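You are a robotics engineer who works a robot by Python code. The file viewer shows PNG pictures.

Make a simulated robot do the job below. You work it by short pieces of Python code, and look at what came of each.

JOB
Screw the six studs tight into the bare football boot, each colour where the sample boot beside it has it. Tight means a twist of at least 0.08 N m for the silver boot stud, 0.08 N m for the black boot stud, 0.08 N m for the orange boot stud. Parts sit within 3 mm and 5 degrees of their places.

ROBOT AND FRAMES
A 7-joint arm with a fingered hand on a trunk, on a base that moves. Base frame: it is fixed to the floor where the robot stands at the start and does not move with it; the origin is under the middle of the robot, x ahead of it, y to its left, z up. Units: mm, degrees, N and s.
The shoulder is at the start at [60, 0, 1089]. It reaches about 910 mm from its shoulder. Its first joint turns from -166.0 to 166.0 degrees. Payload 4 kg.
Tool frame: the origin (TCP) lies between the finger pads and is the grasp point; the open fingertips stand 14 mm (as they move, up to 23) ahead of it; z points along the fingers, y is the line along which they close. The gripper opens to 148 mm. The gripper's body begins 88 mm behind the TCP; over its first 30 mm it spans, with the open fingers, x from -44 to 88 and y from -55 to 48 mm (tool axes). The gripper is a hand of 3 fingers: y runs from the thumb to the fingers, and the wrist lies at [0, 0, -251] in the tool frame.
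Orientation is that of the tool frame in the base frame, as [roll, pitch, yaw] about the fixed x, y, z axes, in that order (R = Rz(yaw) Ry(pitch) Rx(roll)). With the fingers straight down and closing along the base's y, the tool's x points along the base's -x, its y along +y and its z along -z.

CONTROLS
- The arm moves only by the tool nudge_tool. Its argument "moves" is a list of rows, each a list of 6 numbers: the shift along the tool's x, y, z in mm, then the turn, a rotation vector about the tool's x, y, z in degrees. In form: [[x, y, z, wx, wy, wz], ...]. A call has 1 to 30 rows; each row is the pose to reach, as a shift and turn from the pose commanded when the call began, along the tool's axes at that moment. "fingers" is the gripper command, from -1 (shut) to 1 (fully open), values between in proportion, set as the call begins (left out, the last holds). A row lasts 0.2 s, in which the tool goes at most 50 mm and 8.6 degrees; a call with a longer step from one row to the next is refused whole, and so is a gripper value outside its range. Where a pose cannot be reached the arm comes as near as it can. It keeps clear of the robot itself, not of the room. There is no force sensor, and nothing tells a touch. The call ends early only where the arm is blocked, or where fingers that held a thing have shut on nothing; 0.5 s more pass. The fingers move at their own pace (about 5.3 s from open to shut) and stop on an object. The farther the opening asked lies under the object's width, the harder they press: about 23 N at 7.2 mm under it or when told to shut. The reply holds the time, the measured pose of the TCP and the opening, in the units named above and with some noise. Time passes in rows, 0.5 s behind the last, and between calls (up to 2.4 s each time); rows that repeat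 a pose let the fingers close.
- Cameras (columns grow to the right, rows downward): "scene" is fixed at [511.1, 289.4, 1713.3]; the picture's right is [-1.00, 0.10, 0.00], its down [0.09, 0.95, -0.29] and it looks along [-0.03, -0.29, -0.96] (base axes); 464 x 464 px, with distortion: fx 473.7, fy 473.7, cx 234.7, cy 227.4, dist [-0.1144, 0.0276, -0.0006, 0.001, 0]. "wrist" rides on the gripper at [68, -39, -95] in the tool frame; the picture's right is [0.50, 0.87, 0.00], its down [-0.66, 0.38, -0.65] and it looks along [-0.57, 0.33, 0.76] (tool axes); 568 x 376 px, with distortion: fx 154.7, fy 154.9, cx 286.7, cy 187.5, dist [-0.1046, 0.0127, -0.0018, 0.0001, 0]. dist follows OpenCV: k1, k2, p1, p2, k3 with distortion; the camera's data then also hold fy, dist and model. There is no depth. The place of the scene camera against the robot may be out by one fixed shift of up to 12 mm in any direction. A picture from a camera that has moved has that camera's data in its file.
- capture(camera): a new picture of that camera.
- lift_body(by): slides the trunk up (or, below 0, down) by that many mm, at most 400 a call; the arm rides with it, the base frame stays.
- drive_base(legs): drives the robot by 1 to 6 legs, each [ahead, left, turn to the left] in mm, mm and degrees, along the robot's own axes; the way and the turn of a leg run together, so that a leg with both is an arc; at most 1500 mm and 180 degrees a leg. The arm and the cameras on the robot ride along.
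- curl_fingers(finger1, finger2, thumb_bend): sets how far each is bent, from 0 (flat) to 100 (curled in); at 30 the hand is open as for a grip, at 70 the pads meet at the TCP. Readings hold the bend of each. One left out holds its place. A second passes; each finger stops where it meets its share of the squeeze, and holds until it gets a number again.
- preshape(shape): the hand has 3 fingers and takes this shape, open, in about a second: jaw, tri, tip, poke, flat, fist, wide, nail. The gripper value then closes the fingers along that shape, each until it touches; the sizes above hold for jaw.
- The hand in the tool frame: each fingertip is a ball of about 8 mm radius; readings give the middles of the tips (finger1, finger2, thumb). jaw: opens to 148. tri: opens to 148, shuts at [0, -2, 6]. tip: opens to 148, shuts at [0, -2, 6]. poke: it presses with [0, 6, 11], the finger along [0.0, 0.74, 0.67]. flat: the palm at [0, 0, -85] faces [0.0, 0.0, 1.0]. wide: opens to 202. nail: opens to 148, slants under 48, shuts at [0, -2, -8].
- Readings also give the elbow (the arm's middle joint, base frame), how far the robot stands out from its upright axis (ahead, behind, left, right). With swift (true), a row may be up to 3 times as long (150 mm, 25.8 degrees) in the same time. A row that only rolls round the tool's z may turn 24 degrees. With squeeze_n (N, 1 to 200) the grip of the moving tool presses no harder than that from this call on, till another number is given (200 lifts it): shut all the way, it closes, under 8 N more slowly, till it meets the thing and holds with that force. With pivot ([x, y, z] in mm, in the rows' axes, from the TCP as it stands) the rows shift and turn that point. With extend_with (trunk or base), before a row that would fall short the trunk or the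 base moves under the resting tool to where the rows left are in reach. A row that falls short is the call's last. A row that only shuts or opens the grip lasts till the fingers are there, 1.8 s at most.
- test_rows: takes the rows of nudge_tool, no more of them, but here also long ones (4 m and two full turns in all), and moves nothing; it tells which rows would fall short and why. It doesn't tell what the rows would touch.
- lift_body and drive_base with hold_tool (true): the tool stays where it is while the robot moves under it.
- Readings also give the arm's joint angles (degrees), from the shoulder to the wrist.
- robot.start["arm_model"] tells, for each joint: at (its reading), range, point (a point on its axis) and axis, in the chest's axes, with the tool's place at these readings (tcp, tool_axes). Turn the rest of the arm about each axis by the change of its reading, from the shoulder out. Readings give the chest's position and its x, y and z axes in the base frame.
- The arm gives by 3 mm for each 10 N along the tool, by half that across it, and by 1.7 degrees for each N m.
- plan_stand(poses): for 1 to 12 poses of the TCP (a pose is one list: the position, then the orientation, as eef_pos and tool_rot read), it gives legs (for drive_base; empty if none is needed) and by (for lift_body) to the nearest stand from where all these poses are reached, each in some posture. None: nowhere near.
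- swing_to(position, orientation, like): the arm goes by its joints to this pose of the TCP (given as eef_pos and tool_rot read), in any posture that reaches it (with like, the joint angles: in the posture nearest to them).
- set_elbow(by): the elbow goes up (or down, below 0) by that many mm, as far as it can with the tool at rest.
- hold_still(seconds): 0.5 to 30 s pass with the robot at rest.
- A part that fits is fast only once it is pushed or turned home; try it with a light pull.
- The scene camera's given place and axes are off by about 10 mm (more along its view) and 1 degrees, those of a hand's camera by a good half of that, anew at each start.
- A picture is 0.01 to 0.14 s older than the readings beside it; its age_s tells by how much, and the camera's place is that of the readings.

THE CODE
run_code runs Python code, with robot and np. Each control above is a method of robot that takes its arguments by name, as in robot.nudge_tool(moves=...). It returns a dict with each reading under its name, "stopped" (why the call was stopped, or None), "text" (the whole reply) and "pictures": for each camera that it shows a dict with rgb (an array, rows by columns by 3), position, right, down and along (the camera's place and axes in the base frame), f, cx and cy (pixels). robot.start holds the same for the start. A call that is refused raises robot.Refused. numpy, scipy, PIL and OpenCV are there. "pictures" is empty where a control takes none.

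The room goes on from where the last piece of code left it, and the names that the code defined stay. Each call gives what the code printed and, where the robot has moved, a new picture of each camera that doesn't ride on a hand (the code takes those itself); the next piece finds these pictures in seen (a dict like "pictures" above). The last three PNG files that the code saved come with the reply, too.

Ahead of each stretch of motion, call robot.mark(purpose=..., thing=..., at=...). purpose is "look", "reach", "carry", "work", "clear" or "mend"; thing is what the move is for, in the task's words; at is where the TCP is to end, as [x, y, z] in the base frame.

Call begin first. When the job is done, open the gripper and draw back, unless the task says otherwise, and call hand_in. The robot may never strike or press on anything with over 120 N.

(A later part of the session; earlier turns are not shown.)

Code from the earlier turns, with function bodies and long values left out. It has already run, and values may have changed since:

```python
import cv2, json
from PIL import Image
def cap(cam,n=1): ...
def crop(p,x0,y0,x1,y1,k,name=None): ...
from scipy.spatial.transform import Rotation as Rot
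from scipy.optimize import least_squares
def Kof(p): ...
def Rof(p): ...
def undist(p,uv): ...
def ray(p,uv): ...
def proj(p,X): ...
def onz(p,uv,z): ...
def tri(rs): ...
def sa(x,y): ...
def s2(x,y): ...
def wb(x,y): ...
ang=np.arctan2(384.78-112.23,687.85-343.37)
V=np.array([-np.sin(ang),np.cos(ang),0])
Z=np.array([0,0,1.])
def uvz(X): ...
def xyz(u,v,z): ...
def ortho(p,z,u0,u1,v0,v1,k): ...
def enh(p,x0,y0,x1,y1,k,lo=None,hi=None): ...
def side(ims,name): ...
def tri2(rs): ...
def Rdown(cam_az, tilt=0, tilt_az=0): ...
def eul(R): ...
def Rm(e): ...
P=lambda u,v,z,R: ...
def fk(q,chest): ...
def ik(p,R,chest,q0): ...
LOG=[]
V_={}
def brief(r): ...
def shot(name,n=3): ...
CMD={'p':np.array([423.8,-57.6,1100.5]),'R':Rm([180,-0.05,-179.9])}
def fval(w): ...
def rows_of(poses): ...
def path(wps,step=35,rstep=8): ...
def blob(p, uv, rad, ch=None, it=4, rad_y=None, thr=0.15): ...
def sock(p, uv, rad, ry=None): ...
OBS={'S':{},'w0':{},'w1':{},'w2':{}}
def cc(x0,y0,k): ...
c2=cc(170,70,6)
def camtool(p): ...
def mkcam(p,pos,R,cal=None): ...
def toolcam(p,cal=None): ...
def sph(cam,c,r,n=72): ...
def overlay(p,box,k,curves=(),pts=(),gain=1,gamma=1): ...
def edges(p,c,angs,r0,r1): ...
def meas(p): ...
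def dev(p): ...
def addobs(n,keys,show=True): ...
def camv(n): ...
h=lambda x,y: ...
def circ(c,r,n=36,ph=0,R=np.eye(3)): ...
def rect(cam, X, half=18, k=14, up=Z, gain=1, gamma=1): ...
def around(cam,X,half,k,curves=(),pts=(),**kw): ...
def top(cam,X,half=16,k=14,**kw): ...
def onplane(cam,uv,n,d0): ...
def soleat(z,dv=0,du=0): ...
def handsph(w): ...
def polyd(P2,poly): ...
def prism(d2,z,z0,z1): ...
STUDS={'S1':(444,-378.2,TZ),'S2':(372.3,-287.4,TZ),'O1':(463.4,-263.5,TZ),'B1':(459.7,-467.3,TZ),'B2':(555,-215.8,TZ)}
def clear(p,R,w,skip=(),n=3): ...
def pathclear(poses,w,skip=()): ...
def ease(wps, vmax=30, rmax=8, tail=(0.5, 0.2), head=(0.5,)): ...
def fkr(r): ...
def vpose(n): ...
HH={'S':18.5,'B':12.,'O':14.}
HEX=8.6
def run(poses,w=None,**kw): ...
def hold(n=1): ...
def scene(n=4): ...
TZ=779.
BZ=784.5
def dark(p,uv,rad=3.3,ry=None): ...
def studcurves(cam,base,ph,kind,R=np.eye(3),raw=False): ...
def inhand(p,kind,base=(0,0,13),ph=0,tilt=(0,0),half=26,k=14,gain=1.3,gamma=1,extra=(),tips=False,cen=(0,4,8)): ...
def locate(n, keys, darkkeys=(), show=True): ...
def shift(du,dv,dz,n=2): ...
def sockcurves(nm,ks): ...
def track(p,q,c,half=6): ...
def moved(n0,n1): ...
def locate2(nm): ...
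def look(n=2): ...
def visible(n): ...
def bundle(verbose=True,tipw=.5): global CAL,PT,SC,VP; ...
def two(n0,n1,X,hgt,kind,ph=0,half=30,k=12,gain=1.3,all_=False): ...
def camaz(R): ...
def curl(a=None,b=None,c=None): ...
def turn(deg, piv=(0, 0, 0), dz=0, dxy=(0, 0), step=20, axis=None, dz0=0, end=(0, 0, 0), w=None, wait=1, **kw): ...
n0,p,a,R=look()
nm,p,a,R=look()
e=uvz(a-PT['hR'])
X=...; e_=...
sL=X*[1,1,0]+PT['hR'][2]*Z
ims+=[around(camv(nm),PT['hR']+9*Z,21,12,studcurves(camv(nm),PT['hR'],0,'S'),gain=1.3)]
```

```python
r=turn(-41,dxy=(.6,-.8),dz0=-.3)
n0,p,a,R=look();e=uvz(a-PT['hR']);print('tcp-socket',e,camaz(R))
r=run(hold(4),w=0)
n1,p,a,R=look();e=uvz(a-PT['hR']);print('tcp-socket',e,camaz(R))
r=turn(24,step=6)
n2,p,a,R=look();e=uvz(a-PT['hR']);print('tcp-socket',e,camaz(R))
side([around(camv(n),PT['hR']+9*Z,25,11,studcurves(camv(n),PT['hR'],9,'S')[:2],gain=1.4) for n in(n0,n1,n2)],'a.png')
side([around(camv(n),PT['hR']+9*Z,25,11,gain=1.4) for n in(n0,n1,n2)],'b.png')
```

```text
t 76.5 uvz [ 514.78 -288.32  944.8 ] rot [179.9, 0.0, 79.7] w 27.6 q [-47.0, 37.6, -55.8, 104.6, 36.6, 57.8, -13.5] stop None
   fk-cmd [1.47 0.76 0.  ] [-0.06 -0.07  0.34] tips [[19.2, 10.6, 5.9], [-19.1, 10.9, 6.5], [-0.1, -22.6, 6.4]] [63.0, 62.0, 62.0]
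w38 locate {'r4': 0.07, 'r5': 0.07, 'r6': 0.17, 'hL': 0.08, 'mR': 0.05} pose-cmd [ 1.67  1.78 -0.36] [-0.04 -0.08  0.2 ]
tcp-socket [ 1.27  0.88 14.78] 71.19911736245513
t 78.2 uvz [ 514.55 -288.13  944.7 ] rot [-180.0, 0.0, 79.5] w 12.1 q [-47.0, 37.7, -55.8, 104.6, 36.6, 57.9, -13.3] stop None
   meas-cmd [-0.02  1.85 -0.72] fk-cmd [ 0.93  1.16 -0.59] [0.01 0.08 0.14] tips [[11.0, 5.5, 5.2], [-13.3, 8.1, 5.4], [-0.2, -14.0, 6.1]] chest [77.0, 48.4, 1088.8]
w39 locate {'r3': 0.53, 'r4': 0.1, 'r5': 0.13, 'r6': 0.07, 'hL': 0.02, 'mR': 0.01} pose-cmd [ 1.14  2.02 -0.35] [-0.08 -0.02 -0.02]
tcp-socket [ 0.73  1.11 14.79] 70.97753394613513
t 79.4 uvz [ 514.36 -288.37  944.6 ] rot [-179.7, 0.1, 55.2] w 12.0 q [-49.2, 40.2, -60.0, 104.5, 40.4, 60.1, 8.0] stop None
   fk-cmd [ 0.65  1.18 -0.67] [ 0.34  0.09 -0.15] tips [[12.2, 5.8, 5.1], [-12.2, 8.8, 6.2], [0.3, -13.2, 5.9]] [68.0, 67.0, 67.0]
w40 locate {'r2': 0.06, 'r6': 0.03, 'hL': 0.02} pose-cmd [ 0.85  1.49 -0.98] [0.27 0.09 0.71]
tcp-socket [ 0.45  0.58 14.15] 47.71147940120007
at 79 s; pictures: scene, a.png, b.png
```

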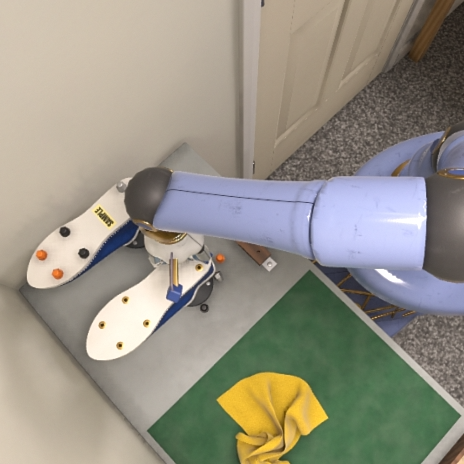

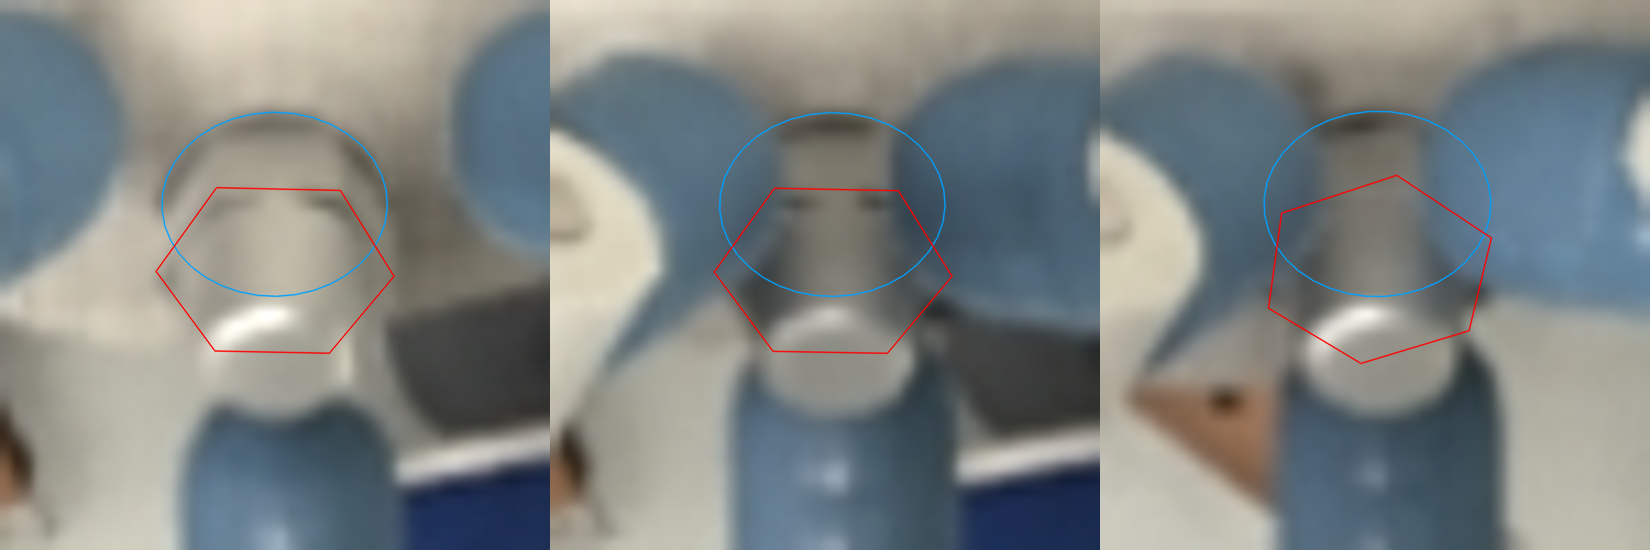

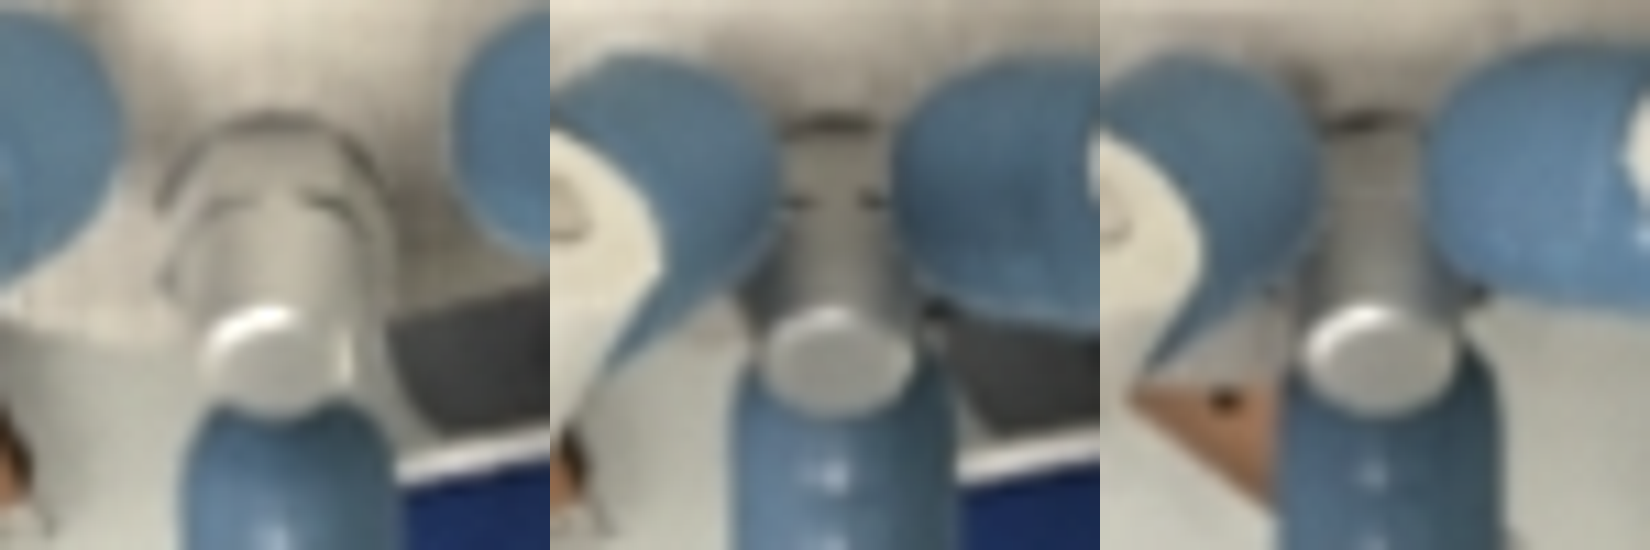

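```python
def windup(r):
    t=np.array(r['fingertips']);c=t.mean(0);a=np.degrees(np.arctan2(t[:,1]-c[1],t[:,0]-c[0]))-[30,150,-90]
    return round(float(-a.mean()),1),round(float(np.linalg.norm((t-c)[:,:2],axis=1).mean()),1),round(float(c[2]),1)
ns=[n2]
for d in(50,50,60):
    r=turn(d,step=10)
    n,p,a,R=look();ns.append(n);e=uvz(a-PT['hR']);print('tcp-socket',e,camaz(R),'windup,r,z',windup(r))
    if windup(r)[0]>14 or e[2]>16.5:break
side([around(camv(n),PT['hR']+9*Z,22,9,gain=1.4) for n in ns],'b.png')
```

```text
t 81.0 uvz [ 515.47 -288.1   945.  ] rot [-179.9, 0.1, 5.4] w 12.1 q [-54.1, 47.5, -70.2, 104.6, 49.7, 65.9, 51.0] stop None
   fk-cmd [ 0.7   0.26 -0.27] [ 0.26 -0.01  0.04] tips [[12.2, 5.8, 5.1], [-12.4, 6.6, 6.0], [0.3, -13.2, 5.9]] [68.0, 67.0, 67.0]
w41 no fixed holes seen
tcp-socket [ 0.55 -0.02 14.84] 357.05599039885493 windup,r,z (0.4, 13.6, 5.7)
t 82.6 uvz [ 515.19 -288.13  948.4 ] rot [179.9, -0.1, -44.4] w 12.4 q [-57.1, 55.3, -79.0, 104.3, 57.5, 72.9, 95.8] stop None
   fk-cmd [0.85 1.38 3.25] [-0.12  0.02  0.2 ] tips [[11.1, 1.2, 3.9], [-8.0, 8.4, 4.3], [0.2, -9.9, 4.7]] [70.0, 69.0, 67.0]
w42 locate {'r1': 0.03, 'r2': 0.06, 'r3': 0.06, 'r4': 0.03} pose-cmd [1.   0.76 2.99] [-0.21  0.04  0.49]
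tcp-socket [ 0.6  -0.15 18.13] 307.4907795834255 windup,r,z (13.6, 10.8, 4.3)
at 83 s; pictures: scene, b.png
```

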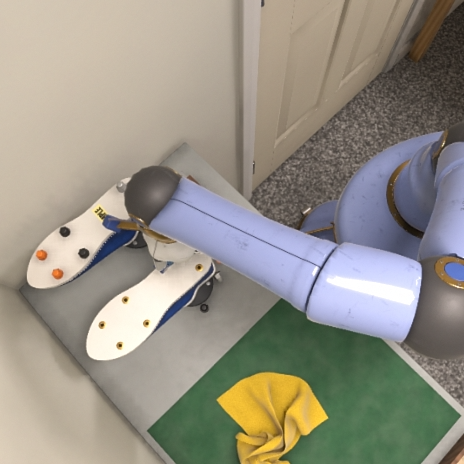

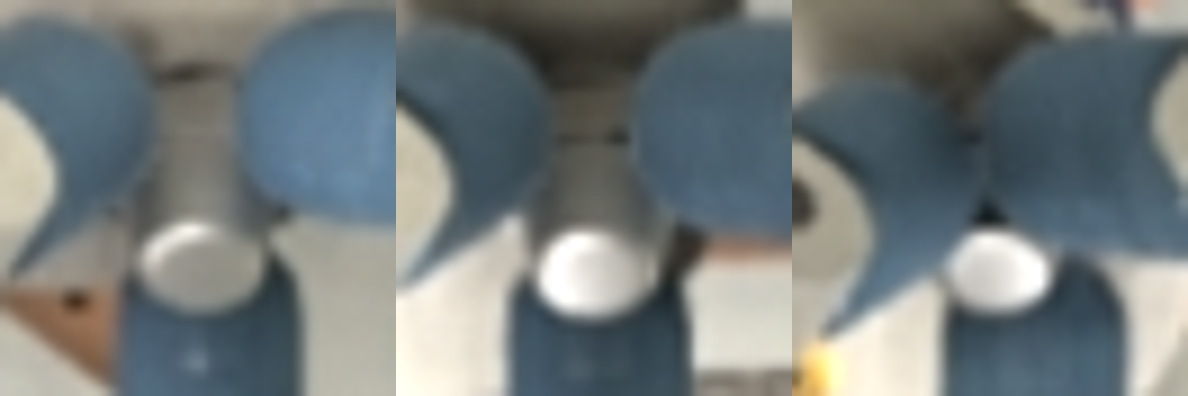

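```python
r=turn(-120,w=28,dxy=(-.6,-.6),step=23.9)
nm,p,a,R=look();e=uvz(a-PT['hR']);print('tcp-socket',e,camaz(R))
def polar(n,X,hgt=0,span=100,k=4,gain=1.3):
    # unrolled views of the hex top, its side and the flange; columns are table azimuth
    cam=camv(n);c=uvz(cam['position']-X);a0=round(np.degrees(np.arctan2(c[1],c[0]))/10)*10
    az=np.arange(a0-span,a0+span,1/k);t=np.radians(az)+ang;rows=[]
    prof=[(r_,HEX) for r_ in np.arange(5,8,.07)]+[(8,z) for z in np.arange(HEX,.8,-.1)]+[(r_,.8) for r_ in np.arange(8,11,.07)]
    Pp=np.array([X+np.c_[r_*np.cos(t),r_*np.sin(t),0*t+z+hgt] for r_,z in prof])
    m=proj(cam,Pp.reshape(-1,3)).reshape(len(prof),-1,2).astype(np.float32)
    im=cv2.remap(cam['rgb'].astype(np.float32),m[...,0],m[...,1],cv2.INTER_LANCZOS4)
    lo,hi=np.percentile(im[:,span*k//3:-span*k//3],[.5,99.5]);im=np.clip((im-lo)/(hi-lo)*230+10,0,255).astype(np.uint8)
    im=np.vstack([im,np.full((22,im.shape[1],3),255,np.uint8)])
    for g in range(int(a0-span),int(a0+span),10):
        x=int((g-a0+span)*k);cv2.line(im,(x,len(prof)-4),(x,len(prof)+5),(255,0,0))
        if g%20==0:cv2.putText(im,str(g%360),(x-12,len(prof)+18),0,.42,(0,0,0))
    return Image.fromarray(im)
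def stack(ims,name):
    W=max(i.width for i in ims);H=sum(i.height for i in ims);o=Image.new('RGB',(W,H));y=0
    for i in ims:o.paste(i,(0,y));y+=i.height
    o.save(name)
stack([polar('w38',PT['hR'],.5),polar(nm,PT['hR'],.3)],'a.png')
```

```text
t 85.7 uvz [ 515.25 -290.47  944.5 ] rot [-180.0, 0.0, 75.4] w 28.4 q [-46.7, 37.9, -56.0, 104.5, 36.9, 58.0, -9.8] stop None
   fk-cmd [ 0.92  0.72 -0.92] [0.01 0.02 0.08] tips [[18.8, 11.2, 5.9], [-19.4, 10.8, 5.9], [0.0, -21.6, 6.3]] [63.0, 62.0, 63.0]
w43 locate {'r1': 0.12, 'r4': 0.03, 'r5': 0.07, 'r6': 0.14, 'hL': 0.01, 'mR': 0.01} pose-cmd [ 1.28  0.5  -0.18] [ 0.   -0.07  0.02]
tcp-socket [ 0.28 -1.01 14.96] 67.02097890452114
at 86 s; pictures: scene, a.png
```

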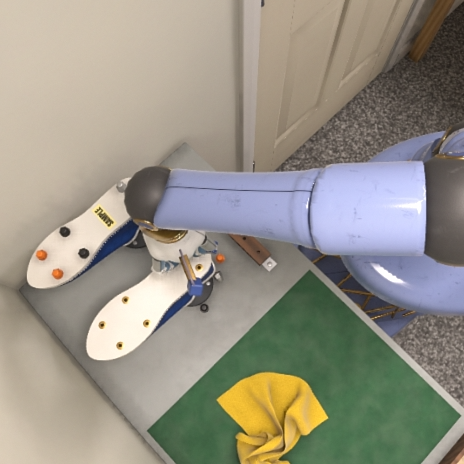

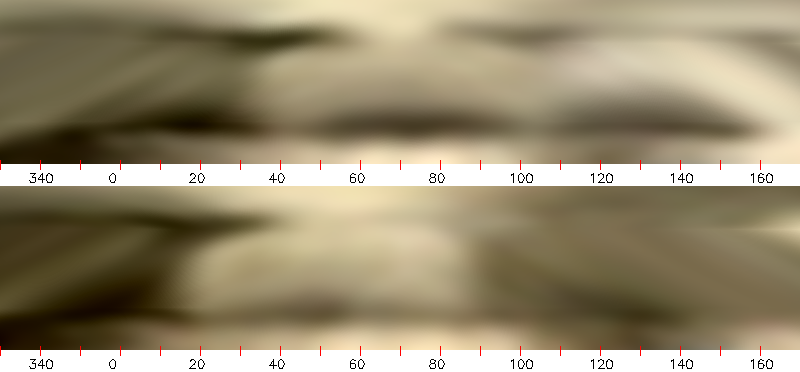

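```python
r=turn(12,dxy=(-.3,.8),dz0=-.8)
n0,p,a,R=look();e=uvz(a-PT['hR']);print('tcp-socket',e,camaz(R))
r=run(hold(4),w=0)
n1,p,a,R=look();e=uvz(a-PT['hR']);print('tcp-socket',e,camaz(R),windup(r))
r=run(shift(0,0,4.5,3))
n2,p,a,R=look();e=uvz(a-PT['hR']);print('tcp-socket',e,camaz(R),windup(r))
side([around(camv(n),PT['hR']+9*Z,22,9,gain=1.4) for n in(n0,n1,n2)],'b.png')
```

```text
t 86.5 uvz [ 512.26 -290.54  944.4 ] rot [-179.9, 0.1, 63.6] w 28.5 q [-48.7, 39.6, -59.3, 104.9, 39.6, 59.3, -0.2] stop None
   fk-cmd [-0.92  0.76 -0.81] [0.1  0.11 0.27] tips [[18.8, 11.2, 5.9], [-19.4, 10.8, 5.9], [0.3, -20.6, 5.9]] [63.0, 62.0, 63.0]
w44 locate {'r2': 0.21, 'r5': 0.07, 'r6': 0.04, 'hL': 0.01} pose-cmd [-0.75 -0.25 -0.02] [-0.06  0.12  0.19]
tcp-socket [-2.05 -0.95 14.32] 55.19539743109257
t 88.2 uvz [ 512.44 -289.02  943.5 ] rot [-179.8, 0.0, 63.6] w 16.5 q [-48.8, 39.6, -59.3, 105.0, 39.7, 59.1, -0.2] stop None
   meas-cmd [-1.22  0.77 -1.12] fk-cmd [-0.38  0.97 -1.27] [0.01 0.01 0.26] tips [[13.4, 7.6, 4.8], [-11.8, 5.9, 4.2], [-0.5, -12.6, 5.2]] chest [76.2, 49.8, 1088.4]
w45 locate {'r5': 0.06, 'r6': 0.07, 'hL': 0.02} pose-cmd [-0.53  0.39 -1.08] [0.09 0.04 0.29]
tcp-socket [-1.84 -0.32 13.26] 55.291818089751104 (-0.2, 13.8, 4.7)
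t 89.1 uvz [ 514.75 -289.32  948.6 ] rot [180.0, 0.0, 63.5] w 15.7 q [-49.2, 39.1, -59.7, 104.8, 39.2, 59.5, 0.3] stop None
   meas-cmd [ 1.09  0.47 -0.52] fk-cmd [ 0.83  1.12 -0.11] [-0.08 -0.09  0.22] tips [[9.0, 5.2, 3.0], [-9.5, 4.2, 3.0], [0.0, -11.4, 2.5]] chest [76.9, 49.9, 1089.1]
w46 locate {'r5': 0.06, 'r6': 0.05, 'hL': 0.02} pose-cmd [ 0.43  0.88 -0.18] [-0.1  -0.07  0.22]
tcp-socket [-0.88  0.17 18.66] 55.22051868665912 (-2.0, 10.7, 2.8)
at 89 s; pictures: scene, b.png
```

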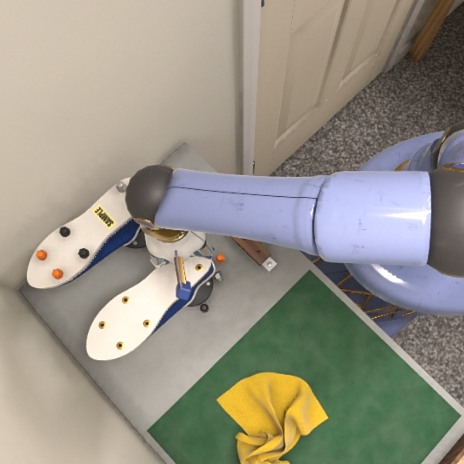

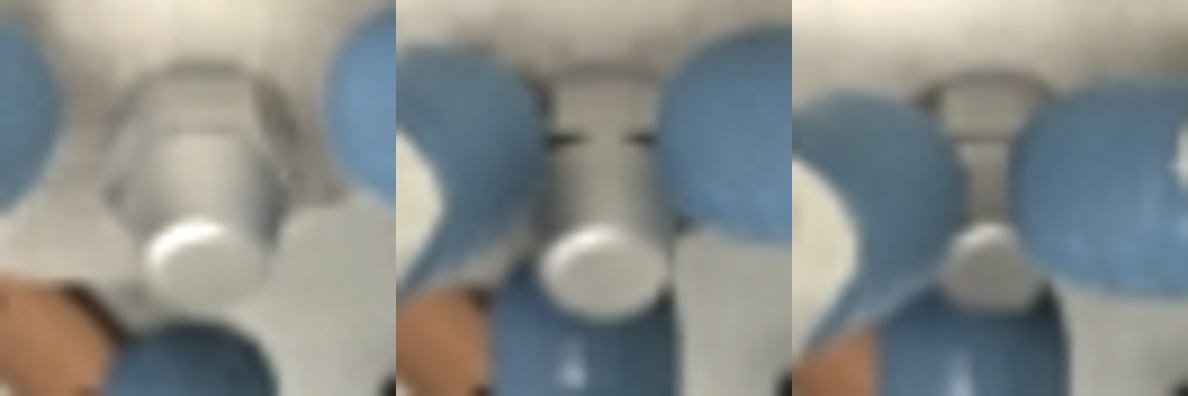

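```python
r=run(hold(1)+shift(.9,0,-4.3,2),w=24)
n0,p,a,R=look();e=uvz(a-PT['hR']);print('tcp-socket',e,camaz(R))
r=turn(16,w=0,wait=4,dz0=-2.5,dxy=-.5*e[:2])
n1,p,a,R=look();e=uvz(a-PT['hR']);print('tcp-socket',e,camaz(R),windup(r))
r=turn(16)
n2,p,a,R=look();e=uvz(a-PT['hR']);print('tcp-socket',e,camaz(R),windup(r))
r=turn(16)
n3,p,a,R=look();e=uvz(a-PT['hR']);print('tcp-socket',e,camaz(R),windup(r))
side([around(camv(n),PT['hR']+9*Z,22,9,gain=1.4) for n in(n0,n1,n2,n3)],'a.png')
```

```text
t 90.4 uvz [ 514.37 -289.65  945.  ] rot [-179.9, 0.0, 63.5] w 23.8 q [-48.9, 39.6, -59.2, 104.7, 39.5, 59.3, 0.3] stop None
   meas-cmd [-0.2   0.14  0.18] fk-cmd [1.09 1.79 0.1 ] [0.01 0.08 0.21] tips [[17.6, 9.8, 5.6], [-17.7, 10.2, 6.7], [-0.2, -19.4, 6.6]] chest [76.9, 50.0, 1089.1]
w47 locate {'r5': 0.09, 'r6': 0.09, 'hL': 0.03} pose-cmd [0.4  1.11 0.65] [0.07 0.06 0.24]
tcp-socket [-0.01  0.4  15.18] 55.24237707219821
t 92.7 uvz [ 515.45 -287.96  945.4 ] rot [-179.8, 0.0, 47.3] w 14.4 q [-50.1, 41.5, -61.8, 104.5, 42.1, 60.9, 14.6] stop None
   fk-cmd [0.93 1.96 2.06] [ 0.25  0.08 -0.05] tips [[12.7, 5.2, 4.8], [-11.6, 8.9, 4.5], [-0.9, -12.7, 5.1]] [68.0, 67.0, 66.0]
w48 locate {'r6': 0.05, 'hL': 0.02} pose-cmd [0.69 1.83 2.24] [0.03 0.16 0.14]
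tcp-socket [ 0.29  0.93 14.28] 39.139633737605585 (6.5, 13.7, 4.8)
t 93.6 uvz [ 513.37 -287.84  944.5 ] rot [-179.7, -0.1, 31.7] w 15.0 q [-52.1, 44.0, -65.6, 105.0, 45.8, 62.7, 27.5] stop None
   fk-cmd [-0.6   2.58  2.18] [ 0.36 -0.11  0.18] tips [[13.4, 2.4, 5.2], [-8.5, 9.3, 4.4], [-0.9, -12.7, 5.1]] [68.0, 68.0, 66.0]
w49 locate {'hL': 0.02} pose-cmd [-0.01  1.9   1.75] [ 0.29 -0.15  0.23]
tcp-socket [-0.41  1.   13.79] 23.22840905985927 (14.0, 12.9, 4.9)
t 94.5 uvz [ 515.49 -288.88  943.9 ] rot [-179.8, -0.1, 15.8] w 15.1 q [-53.3, 46.1, -68.1, 104.7, 48.2, 64.3, 41.8] stop None
   fk-cmd [1.75 2.36 2.22] [ 0.19 -0.14  0.45] tips [[11.6, 2.0, 4.2], [-10.4, 9.4, 3.5], [-0.9, -12.7, 5.1]] [69.0, 68.0, 66.0]
w50 no fixed holes seen
tcp-socket [ 1.13  0.73 13.9 ] 7.4171436023220485 (11.9, 12.8, 4.3)
at 94 s; pictures: scene, a.png
```

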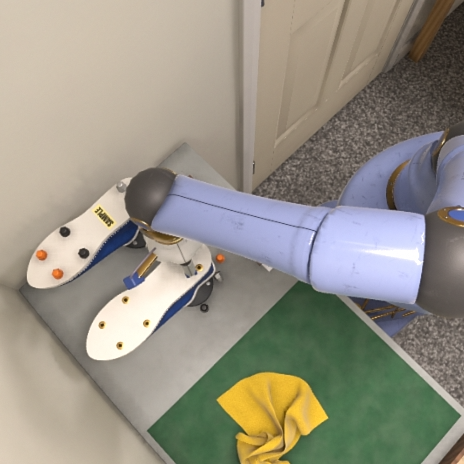

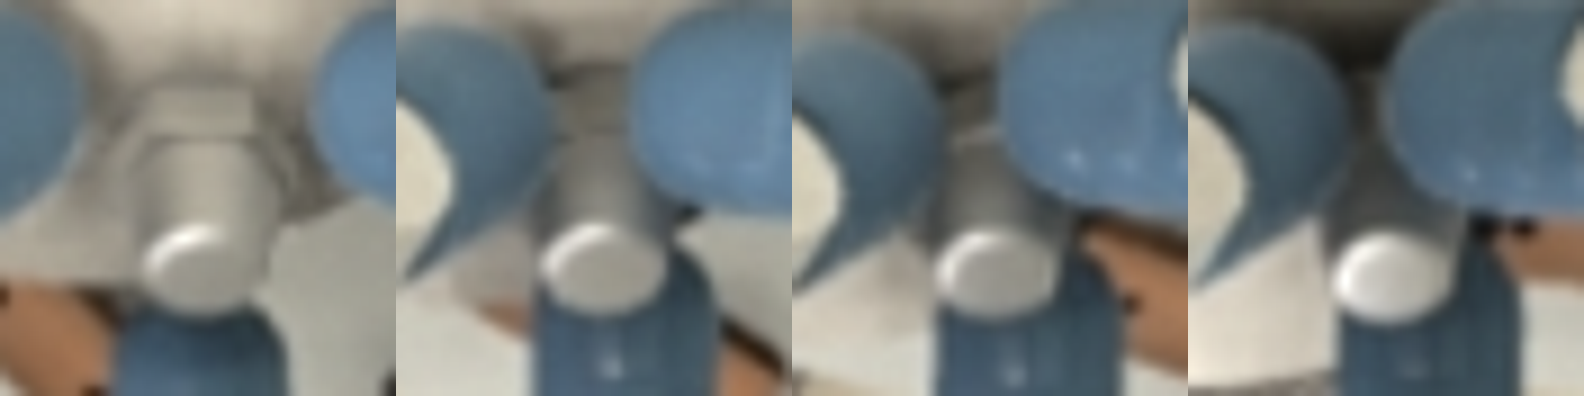

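```python
robot.mark(purpose='clear',thing='silver boot stud',at=list(CMD['p']+3*Z))
r=turn(-60,w=28,dz0=2.8,step=23.9)
nm,p,a,R=look();e=uvz(a-PT['hR']);print('tcp-socket',e,camaz(R))
stack([polar(n,PT['hR'],.3) for n in('w38','w43','w47',nm)],'b.png')
```

```text
t 97.0 uvz [ 515.81 -288.63  945.7 ] rot [179.9, 0.0, 75.5] w 26.3 q [-47.3, 38.0, -56.5, 104.7, 37.4, 58.0, -9.9] stop None
   fk-cmd [0.33 1.2  1.27] [-0.01 -0.18  0.01] tips [[17.2, 11.5, 6.6], [-19.1, 10.9, 6.8], [-0.5, -21.1, 6.1]] [63.0, 63.0, 63.0]
w51 locate {'r1': 0.07, 'r4': 0.02, 'r5': 0.08, 'r6': 0.12, 'hL': 0.03, 'mR': 0.04} pose-cmd [ 0.89  1.33 -0.24] [-0.03 -0.27 -0.21]
tcp-socket [ 0.49  0.42 14.59] 66.79269791415396
at 97 s; pictures: scene, b.png
```

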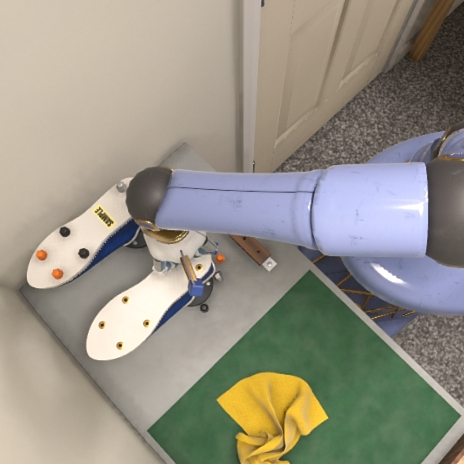

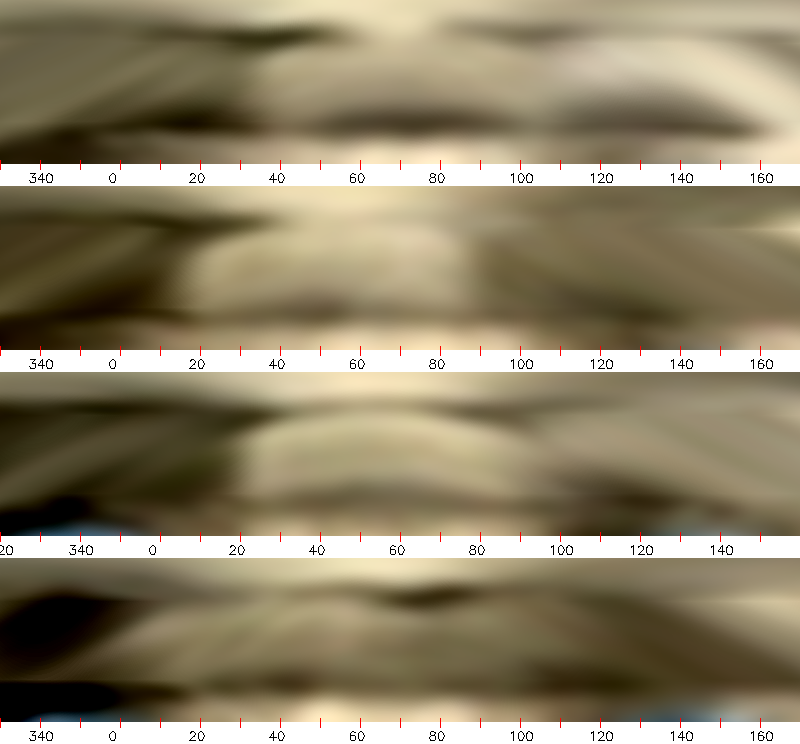

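```python
robot.mark(purpose='work',thing='silver boot stud',at=list(CMD['p']))
r=turn(-42,dxy=(-.3,-.3),step=20)
r=turn(70,w=0,wait=4,dz0=-2.8,step=16);print(windup(r))
robot.mark(purpose='clear',thing='silver boot stud',at=list(CMD['p']+3*Z))
r=turn(-42,w=28,dz0=4,step=23.9)
n0=nm;nm,p,a,R=look();e=uvz(a-PT['hR']);print('tcp-socket',e,camaz(R))
stack([polar(n,PT['hR'],.3) for n in(n0,nm)],'a.png')
```

```text
t 98.2 uvz [ 514.26 -290.59  945.1 ] rot [179.9, -0.2, 117.5] w 28.3 q [-41.0, 33.6, -47.0, 104.6, 29.8, 54.9, -46.4] stop None
   fk-cmd [-0.36 -0.1   1.44] [ 0.07 -0.1   0.17] tips [[18.3, 11.3, 5.9], [-19.1, 10.9, 6.8], [-0.8, -22.7, 6.7]] [63.0, 63.0, 62.0]
t 101.5 uvz [ 516.47 -288.76  944.2 ] rot [-179.9, 0.0, 47.7] w 14.8 q [-50.5, 41.7, -62.2, 104.7, 42.5, 60.6, 14.1] stop None
   fk-cmd [1.09 1.75 3.15] [-0.08 -0.07  0.25] tips [[10.8, -3.0, 1.3], [-6.6, 12.2, 3.8], [-0.1, -12.7, 3.9]] [71.0, 69.0, 66.0]
(25.8, 12.3, 3.0)
t 103.8 uvz [ 513.94 -289.7   946.7 ] rot [180.0, 0.1, 89.8] w 28.3 q [-45.1, 36.0, -52.9, 104.8, 34.1, 56.7, -21.9] stop None
   fk-cmd [-1.19  1.23  0.34] [0.01 0.04 0.41] tips [[19.6, 11.4, 7.2], [-21.5, 12.0, 7.1], [-0.3, -22.5, 6.6]] [62.0, 61.0, 62.0]
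w52 locate {'r3': 0.13, 'r4': 0.1, 'r5': 0.09, 'r6': 0.15, 'mR': 0.05, 'hL': 0.03} pose-cmd [ 0.24  1.02 -0.12] [ 0.05 -0.06 -0.14]
tcp-socket [-0.46 -0.19 15.92] 80.86158431288628
at 104 s; pictures: scene, a.png
```

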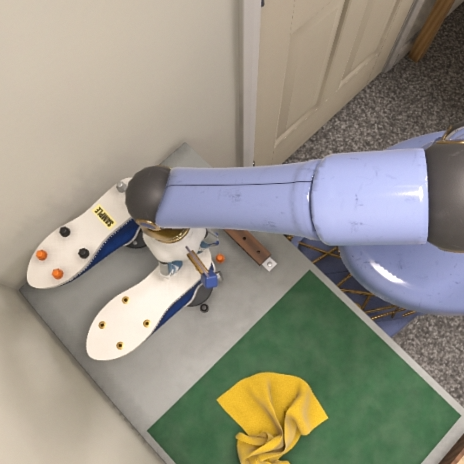

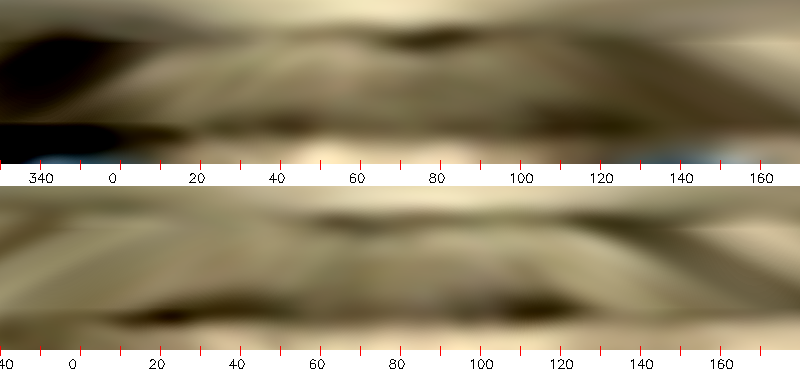

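```python
STUDS['Sa']=(*uvz(PT['hR'])[:2],930.);STUDS['O1']=(461.9,-263.2,TZ);STUDS['O2']=(599,-449,TZ-3)
for k in('B1','B2'):STUDS[k]=(*STUDS[k][:2],TZ)
PIN=np.array([0,8.2,5.5])
def Rlean(L,t): return Rdown(L+120,t,L)
ch=np.array(LOG[-1]['chest position']);qn=np.array(LOG[-1]['joint angles'])
for nm_,Ls in(('B2',(90,)),('O1',(182,122)),('B1',(151,))):
    u,v,_=STUDS[nm_]
    for L in Ls:
        for t in(30,35,40,45,50):
            R=Rlean(L,t);pp=xyz(u,v,790.5)-R@PIN
            print(nm_,L,t,clear(pp,R,27,(nm_,)),ik(pp,R,ch,qn)[0].round() if t==45 else '')
cam=camv('w9');X,e_=tri([ray(camv('w8'),h(926,341)),ray(camv('w9'),h(953,385)),ray(camv('w18'),h(683,211)),ray(SC,sa(579,1243))]);print(uvz(X),e_)
bB2=X*[1,1,0]+BZ*Z
side([around(camv(n),bB2+6*Z,20,12,studcurves(camv(n),bB2,0,'B'),gain=1.5,gamma=.7) for n in('w8','w9','w18')],'a.png')
```

```text
B2 90 30 [(-19.9, 'bare', 'f2 z-44'), (1.3, 'table', 'f0 z6'), (3.2, 'bare stand', 'f2 z-33')] 
B2 90 35 [(-13.4, 'bare', 'f2 z-44'), (1.1, 'table', 'f0 z6'), (4.7, 'bare stand', 'f0 z6')] 
B2 90 40 [(-6.8, 'bare', 'f2 z-44'), (1.0, 'table', 'f0 z6'), (4.5, 'bare stand', 'f0 z6')] 
B2 90 45 [(-2.3, 'bare', 'f2 z-17'), (0.8, 'table', 'f0 z6'), (4.3, 'bare stand', 'f0 z6')] [-74.  63. -43. 111. -16.  24. -65.]
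B2 90 50 [(0.6, 'bare', 'f2 z-12'), (0.7, 'table', 'f0 z6'), (4.1, 'bare stand', 'f0 z6')] 
O1 182 30 [(-18.5, 'bare', 'f2 z-44'), (1.3, 'table', 'f0 z6'), (7.4, 'S1', 'f2 z6')] 
O1 182 35 [(-12.1, 'bare', 'f2 z-44'), (1.1, 'table', 'f0 z6'), (9.0, 'S1', 'f2 z6')] 
O1 182 40 [(-5.6, 'bare', 'f2 z-44'), (1.0, 'table', 'f0 z6'), (10.4, 'rack', 'f1 z-33')] 
O1 182 45 [(-1.2, 'bare', 'f2 z-17'), (0.8, 'table', 'f0 z6'), (6.8, 'rack', 'f1 z-33')] [-16.  53. -33. 141. 125.  70.  12.]
O1 182 50 [(0.7, 'table', 'f0 z6'), (1.5, 'bare', 'f2 z-12'), (3.2, 'rack', 'f1 z-33')] 
O1 122 30 [(-4.1, 'bare', 'f2 z-44'), (-2.9, 'S1', 'f1 z-3'), (1.3, 'table', 'f0 z6')] 
O1 122 35 [(-2.8, 'S1', 'f1 z-3'), (-2.0, 'bare', 'f2 z-44'), (1.1, 'table', 'f0 z6')] 
O1 122 40 [(-2.6, 'S1', 'f1 z-3'), (0.1, 'bare', 'f2 z-44'), (1.0, 'table', 'f0 z6')] 
O1 122 45 [(-2.5, 'S1', 'f1 z-3'), (0.8, 'table', 'f0 z6'), (2.7, 'rack', 'f0 z-22')] [-79.  72. -54. 145. -10. -37. -91.]
O1 122 50 [(-2.4, 'S1', 'f1 z-3'), (0.4, 'rack', 'f0 z-22'), (0.7, 'table', 'f0 z6')] 
B1 151 30 [(-29.3, 'side wall', 'cam'), (1.3, 'table', 'f0 z6'), (7.8, 'sample', 'f2 z-44')] 
B1 151 35 [(-24.5, 'side wall', 'cam'), (1.1, 'table', 'f0 z6'), (7.6, 'sample', 'f2 z-44')] 
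B1 151 40 [(-19.8, 'side wall', 'cam'), (1.0, 'table', 'f0 z6'), (9.4, 'sample', 'f2 z-44')] 
B1 151 45 [(-15.2, 'side wall', 'cam'), (0.8, 'table', 'f0 z6'), (11.5, 'sample', 'f2 z-44')] [ -5.  56. -34. 120. 133.  54.  36.]
B1 151 50 [(-10.7, 'side wall', 'cam'), (0.7, 'table', 'f0 z6'), (13.0, 'sample', 'f2 z-17')] 
[ 553.33 -215.92  789.1 ] [0.8, 0.8, 0.4, 0.4]
at 104 s; pictures: a.png
```

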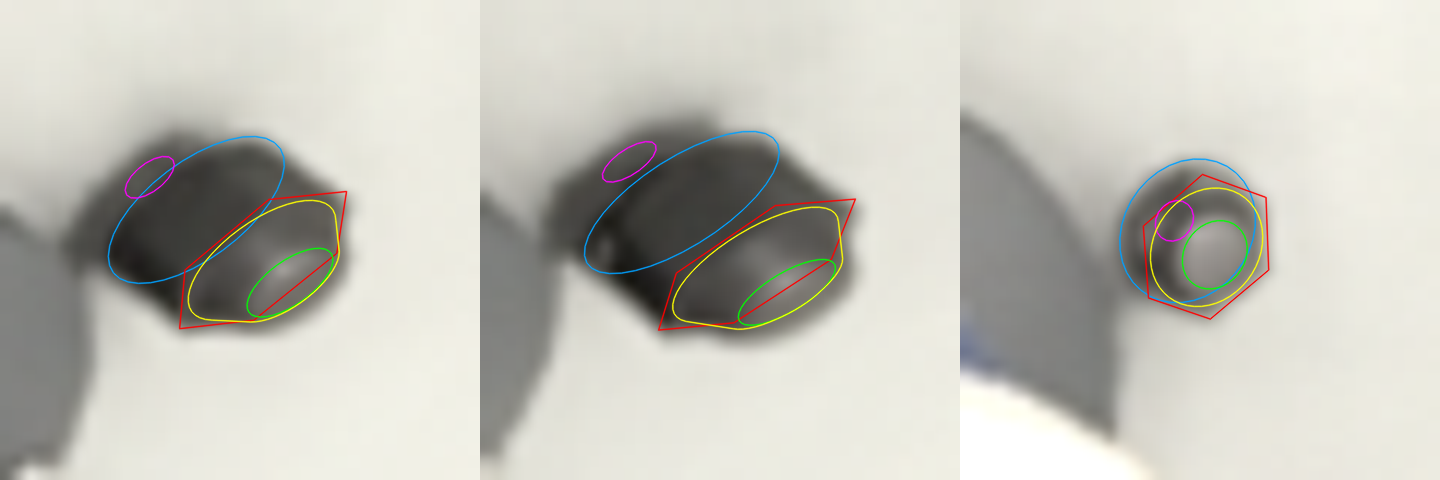

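```python
HH['B']=13.;HH['O']=15.;bB2=xyz(553.6,-216,BZ+.3);STUDS['B2']=(553.6,-216,TZ)
def test(ps):
    t=robot.test_rows(moves=rows_of(ps));print(t['text'][:400]);return t['text'].startswith('every row')
Rg=Rlean(90,48);tg=bB2+6.2*Z-Rg@PIN
p0=CMD['p'].copy()
ps=ease([(p0+28*Z,Rdown(92),14),(xyz(525,-225,975),Rdown(140,12,90)),(xyz(545,-165,915),Rdown(180,32,90)),(tg+xyz(0,42,55),Rdown(205,46,90)),(tg+xyz(0,24,20),Rg,14)],vmax=30,rmax=8.4)
print(len(ps),pathclear(ps,28,('Sa',)))
robot.mark(purpose='reach',thing='black boot stud',at=list(tg))
if test(ps):
    r=run(ps)
    nm,p,a,R=look();crop(p,0,0,568,376,2,'b.png')
```

```text
22 [(4.0, 'bare', 'f0 z6'), (17.4, 'B2', 'f1 z6'), (21.1, 'table', 'f0 z6'), (48.6, 'bare stand', 'f2 z6')]
every row is in reach
fingertips at the last pose, as now bent (base frame): [[536.0, 183.0, 807.0], [569.0, 208.0, 807.0], [566.0, 177.0, 834.0]]
t 108.6 uvz [ 555.84 -192.91  820.2 ] rot [-132.0, 0.2, -141.7] w 27.7 q [-79.4, 61.7, -44.2, 111.9, -18.6, 28.4, -60.3] stop None
   meas-cmd [ 2.24  0.49 -0.57] fk-cmd [-0.64  0.06 -1.14] [ 0.06 -0.22 -0.04] tips [[18.9, 11.6, 6.2], [-19.3, 11.7, 6.5], [0.7, -21.7, 5.9]] chest [75.9, 48.2, 1090.0]
w53 no fixed holes seen
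at 109 s; pictures: scene, b.png
```

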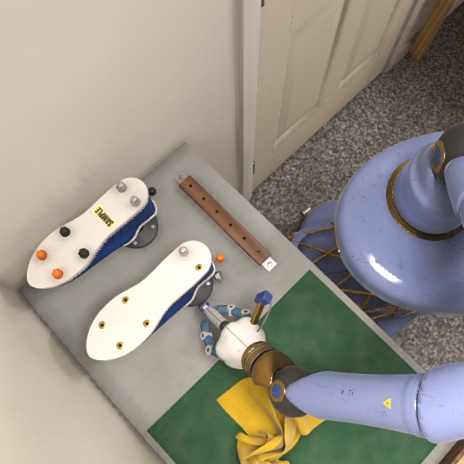

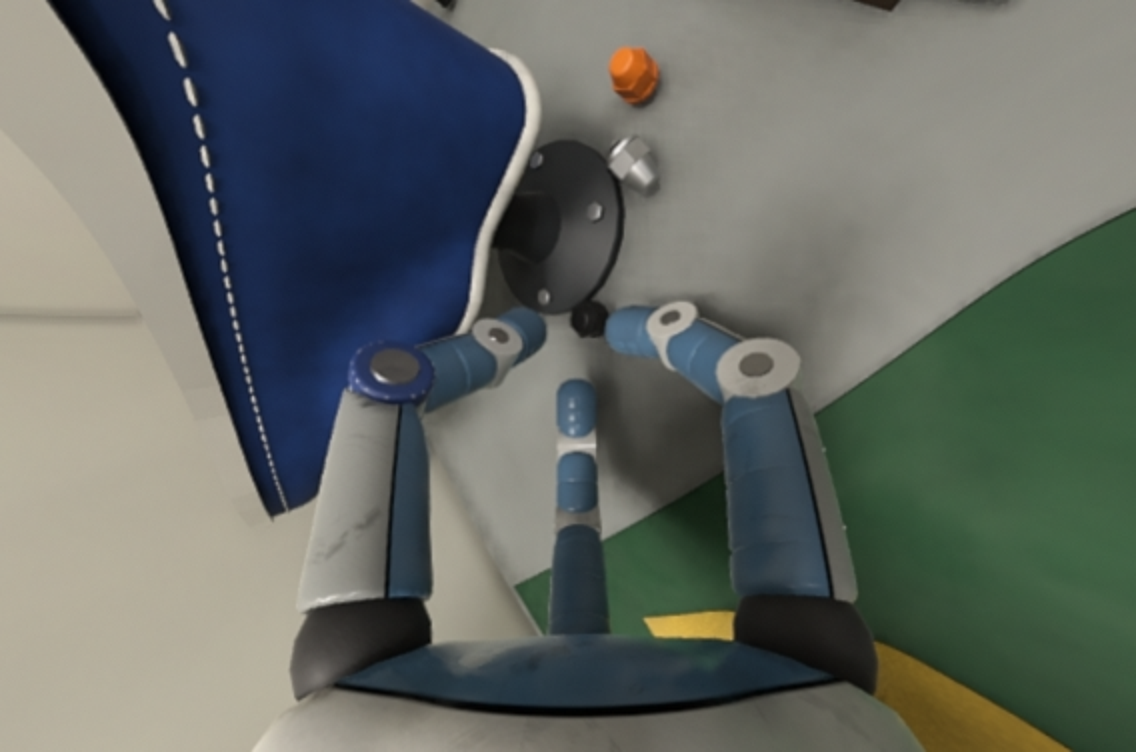

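```python
def bright(p,uv,rx,ry):
    return blob({'rgb':255-np.minimum(p['rgb'],110)},uv,rx,rad_y=ry,thr=.3)
SCR={}
for nm_,o in(('b',(0,0)),('s',(-4.3,-165))):
    for k,(du,dv) in {'FL':(-1,1),'RL':(1,1),'FR':(-1,-1),'RR':(1,-1)}.items():
        SCR[nm_+k]=xyz(539.5+o[0]+22*du+.6*dv,-270.5+o[1]+22*dv-.6*du,785)
def screwobs(n,k,X=None):
    cam=camv(n);X=PT.get(k,SCR[k]);ring=proj(cam,np.vstack([circ(X,3.6),circ(X-Z,3.6)]));ex=(ring.max(0)-ring.min(0))/2
    c=proj(cam,X)[0];o=bright(cam,c,ex[0]+2,ex[1]+2);return o,o-c
for n,ks in {'S':['bFL','sFL','sRL'],'w3':['bFL','bFR','bRR'],'w4':['sFL','sFR'],'w5':['sFL','sFR'],'w8':['sFL','sFR'],'w9':['sFL','sFR'],'w14':['bFR','sFL','sRL'],'w19':['sFL','sRL'],'w20':['bFR','sFL'],'w53':['bFL','bRL','bFR']}.items():
    for k in ks:
        o,d=screwobs(n,k);print(n,k,d,end='; ');OBS.setdefault(n,{})[k]=o
OBS['w53']['O1']=np.array(h(626,60))
ALL=dict(OBS);OBS={n:o for n,o in OBS.items() if n in('S','w53','w25','w30','w36','w42','w43','w52') or (int(n[1:])<=20 and n not in('w15','w16'))}
bundle(verbose=False)
a,R=VP['w53'];print('pose-cmd',uvz(a-CMD['p']))
cam=camv('w53')
def lying(az,el=0,roll=0):
    a=xyz(np.cos(np.radians(az))*np.cos(np.radians(el)),np.sin(np.radians(az))*np.cos(np.radians(el)),np.sin(np.radians(el)));x=np.cross(Z,a);x/=np.linalg.norm(x)
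    return np.array([x,np.cross(a,x),a]).T
bS1=xyz(491.3,-245.5,787.5)
side([around(cam,bB2+6*Z,20,12,studcurves(cam,bB2,0,'B'),gain=1.6,gamma=.6),around(cam,bS1,22,12,studcurves(cam,bS1,0,'S',lying(88),raw=True)),around(cam,PT['O1']-7*Z,22,12,studcurves(cam,PT['O1']*[1,1,0]+BZ*Z,32,'O'))],'a.png')
```

```text
S bFL [ 2.55 -0.7 ]; S sFL [ 1.93 -0.98]; S sRL [-0.12  1.33]; w3 bFL [3.15 1.28]; w3 bFR [-0.18  0.47]; w3 bRR [-1.44  2.84]; w4 sFL [1.39 1.15]; w4 sFR [-4.35  1.88]; w5 sFL [1.58 1.6 ]; w5 sFR [-4.8   2.54]; w8 sFL [0.42 1.6 ]; w8 sFR [-1.69  3.04]; w9 sFL [0.3  2.05]; w9 sFR [-2.13  3.41]; w14 bFR [ 0.38 -2.07]; w14 sFL [ 2.34 -0.65]; w14 sRL [0.08 3.16]; w19 sFL [-1.47  2.71]; w19 sRL [ 1.03 -0.68]; w20 bFR [ 1.5  -1.58]; w20 sFL [3.32 0.81]; w53 bFL [ 1.3  -4.73]; w53 bRL [-2.74  2.21]; w53 bFR [-2.06 -7.27]; cal [-2.31 -0.1   2.77 -0.56 -0.2   0.33 -3.24  6.56 -1.11  0.13 -0.98 -1.83  0.58 -2.96  0.36]
sd  [0.3  0.28 0.59 0.05 0.05 0.15 1.9  1.64 2.15 0.11 0.13 0.13 0.23 0.59 0.58]
r1 [ 394.63 -417.06  792.03] [0.36 0.28 0.59]
r2 [ 395.64 -377.06  792.08] [0.3  0.24 0.59]
r3 [ 396.59 -337.19  792.02] [0.26 0.22 0.59]
r4 [ 397.55 -297.19  791.97] [0.24 0.23 0.59]
r5 [ 398.49 -257.24  792.05] [0.24 0.26 0.59]
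hR [ 514.83 -289.02  930.35] [0.25 0.27 0.58]
hL [ 515.81 -251.04  930.38] [0.22 0.21 0.57]
mR [ 640.93 -299.98  930.36] [0.43 0.36 0.58]
mL [ 642.25 -246.13  930.33] [0.43 0.43 0.59]
tR [ 696.57 -297.17  930.36] [0.57 0.51 0.59]
tL [ 698.16 -251.15  930.36] [0.57 0.52 0.59]
S1 [ 442.48 -378.79  802.26] [0.7  0.55 1.43]
S2 [ 370.52 -288.49  803.08] [0.4  0.42 0.82]
O1 [ 461.22 -263.65  798.06] [0.38 0.54 0.71]
corner [ 329.05 -504.05  776.67] [0.88 0.86 1.43]
kLF [ 384.51 -196.99  791.12] [0.45 0.57 1.28]
bFL [ 513.88 -245.1   790.38] [0.58 0.58 0.93]
sFL [ 509.89 -409.48  790.49] [0.48 0.38 0.78]
sRL [ 559.6  -410.75  790.23] [0.81 0.69 1.94]
r6 [ 399.48 -217.34  792.12] [0.26 0.29 0.59]
kLB [ 416.02 -197.64  790.93] [0.51 0.66 1.2 ]
bFR [ 513.09 -294.45  789.51] [0.47 0.49 0.83]
sFR [ 509.27 -460.    790.57] [1.99 0.52 1.31]
pose-cmd [ 0.79  0.03 -1.12]
at 109 s; pictures: a.png
```

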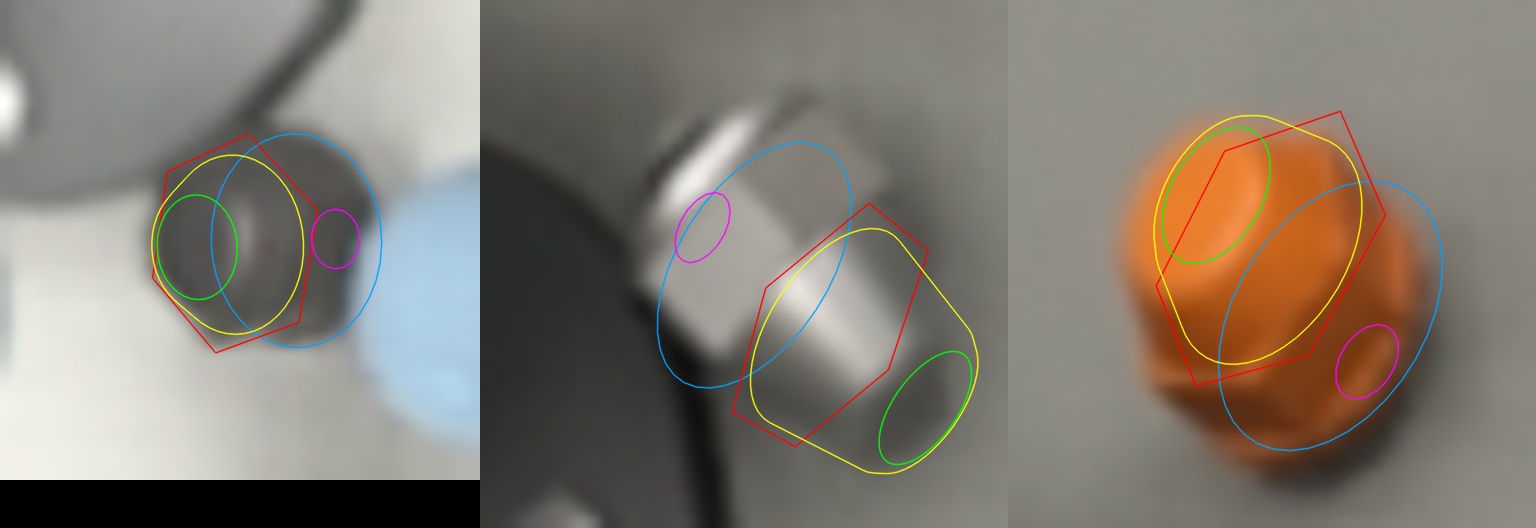

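```python
OBS['w53']['O1']=OBS['w53']['O1']+[-2.2,1.7];PT['bRL']=PT['bFL']+xyz(49.7,-1.25,0)
def pnp(n,sig=.3):
    p=V_[n];a0,R0=vpose(n);ks=[k for k in OBS[n] if k in PT]
    def f(x):
        cam=mkcam(p,a0+x[:3],Rot.from_rotvec(x[3:],degrees=True).as_matrix()@R0)
        return np.r_[((proj(cam,[PT[k] for k in ks])-[OBS[n][k] for k in ks])/sig).ravel(),x[:3]/.6,x[3:]/.25]
    s=least_squares(f,np.zeros(6),loss='cauchy',f_scale=2);x=s.x;VP[n]=(a0+x[:3],Rot.from_rotvec(x[3:],degrees=True).as_matrix()@R0)
    print('pnp',dict(zip(ks,(np.abs(s.fun[:-6].reshape(-1,2)).max(1)*sig).round(2).tolist())),'pose-cmd',uvz(VP[n][0]-CMD['p']));return VP[n]
pnp('w53')
rim=[h(*q) for q in[(505,55),(530,90),(530,135),(510,185),(487,230),(478,280),(470,320)]]
ims=[]
for n,box,k in(('w9',(400,215,530,280),6),('S',(180,255,230,320),9),('w18',(265,80,345,135),7)):
    ims.append(overlay(camv(n),box,k,[(proj(camv(n),[onplane(camv('w53'),q,V,v0) for q in rim]),c) for v0,c in((-238,(255,0,0)),(-244,(0,255,0)))]))
side(ims,'b.png')
for v0 in(-238,-244):print([uvz(onplane(camv('w53'),q,V,v0)).round().tolist() for q in rim])
S,names=handsph(27);X=uvz(tg+S[:,:3]@Rg.T);print([(n,x.round().tolist(),round(r_,1)) for n,x,r_ in zip(names,X,S[:,3]) if n.startswith('f2')][5::2])
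```

```text
pnp {'bFL': 0.5, 'bRL': 0.22, 'bFR': 0.97, 'O1': 1.36} pose-cmd [ 0.65  0.36 -0.62]
[[484.0, -238.0, 860.0], [488.0, -238.0, 849.0], [498.0, -238.0, 844.0], [513.0, -238.0, 843.0], [530.0, -238.0, 845.0], [550.0, -238.0, 841.0], [571.0, -238.0, 837.0]]
[[484.0, -244.0, 856.0], [488.0, -244.0, 845.0], [498.0, -244.0, 839.0], [515.0, -244.0, 839.0], [532.0, -244.0, 841.0], [554.0, -244.0, 836.0], [576.0, -244.0, 832.0]]
[('f2 z-44', [554.0, -220.0, 870.0], np.float64(12.0)), ('f2 z-38', [554.0, -222.0, 863.0], np.float64(11.7)), ('f2 z-27', [554.0, -224.0, 849.0], np.float64(11.1)), ('f2 z-17', [554.0, -226.0, 836.0], np.float64(10.5)), ('f2 z-12', [554.0, -228.0, 831.0], np.float64(10.1)), ('f2 z-3', [554.0, -232.0, 822.0], np.float64(9.3)), ('f2 z6', [554.0, -236.0, 813.0], np.float64(8.5))]
at 109 s; pictures: b.png
```

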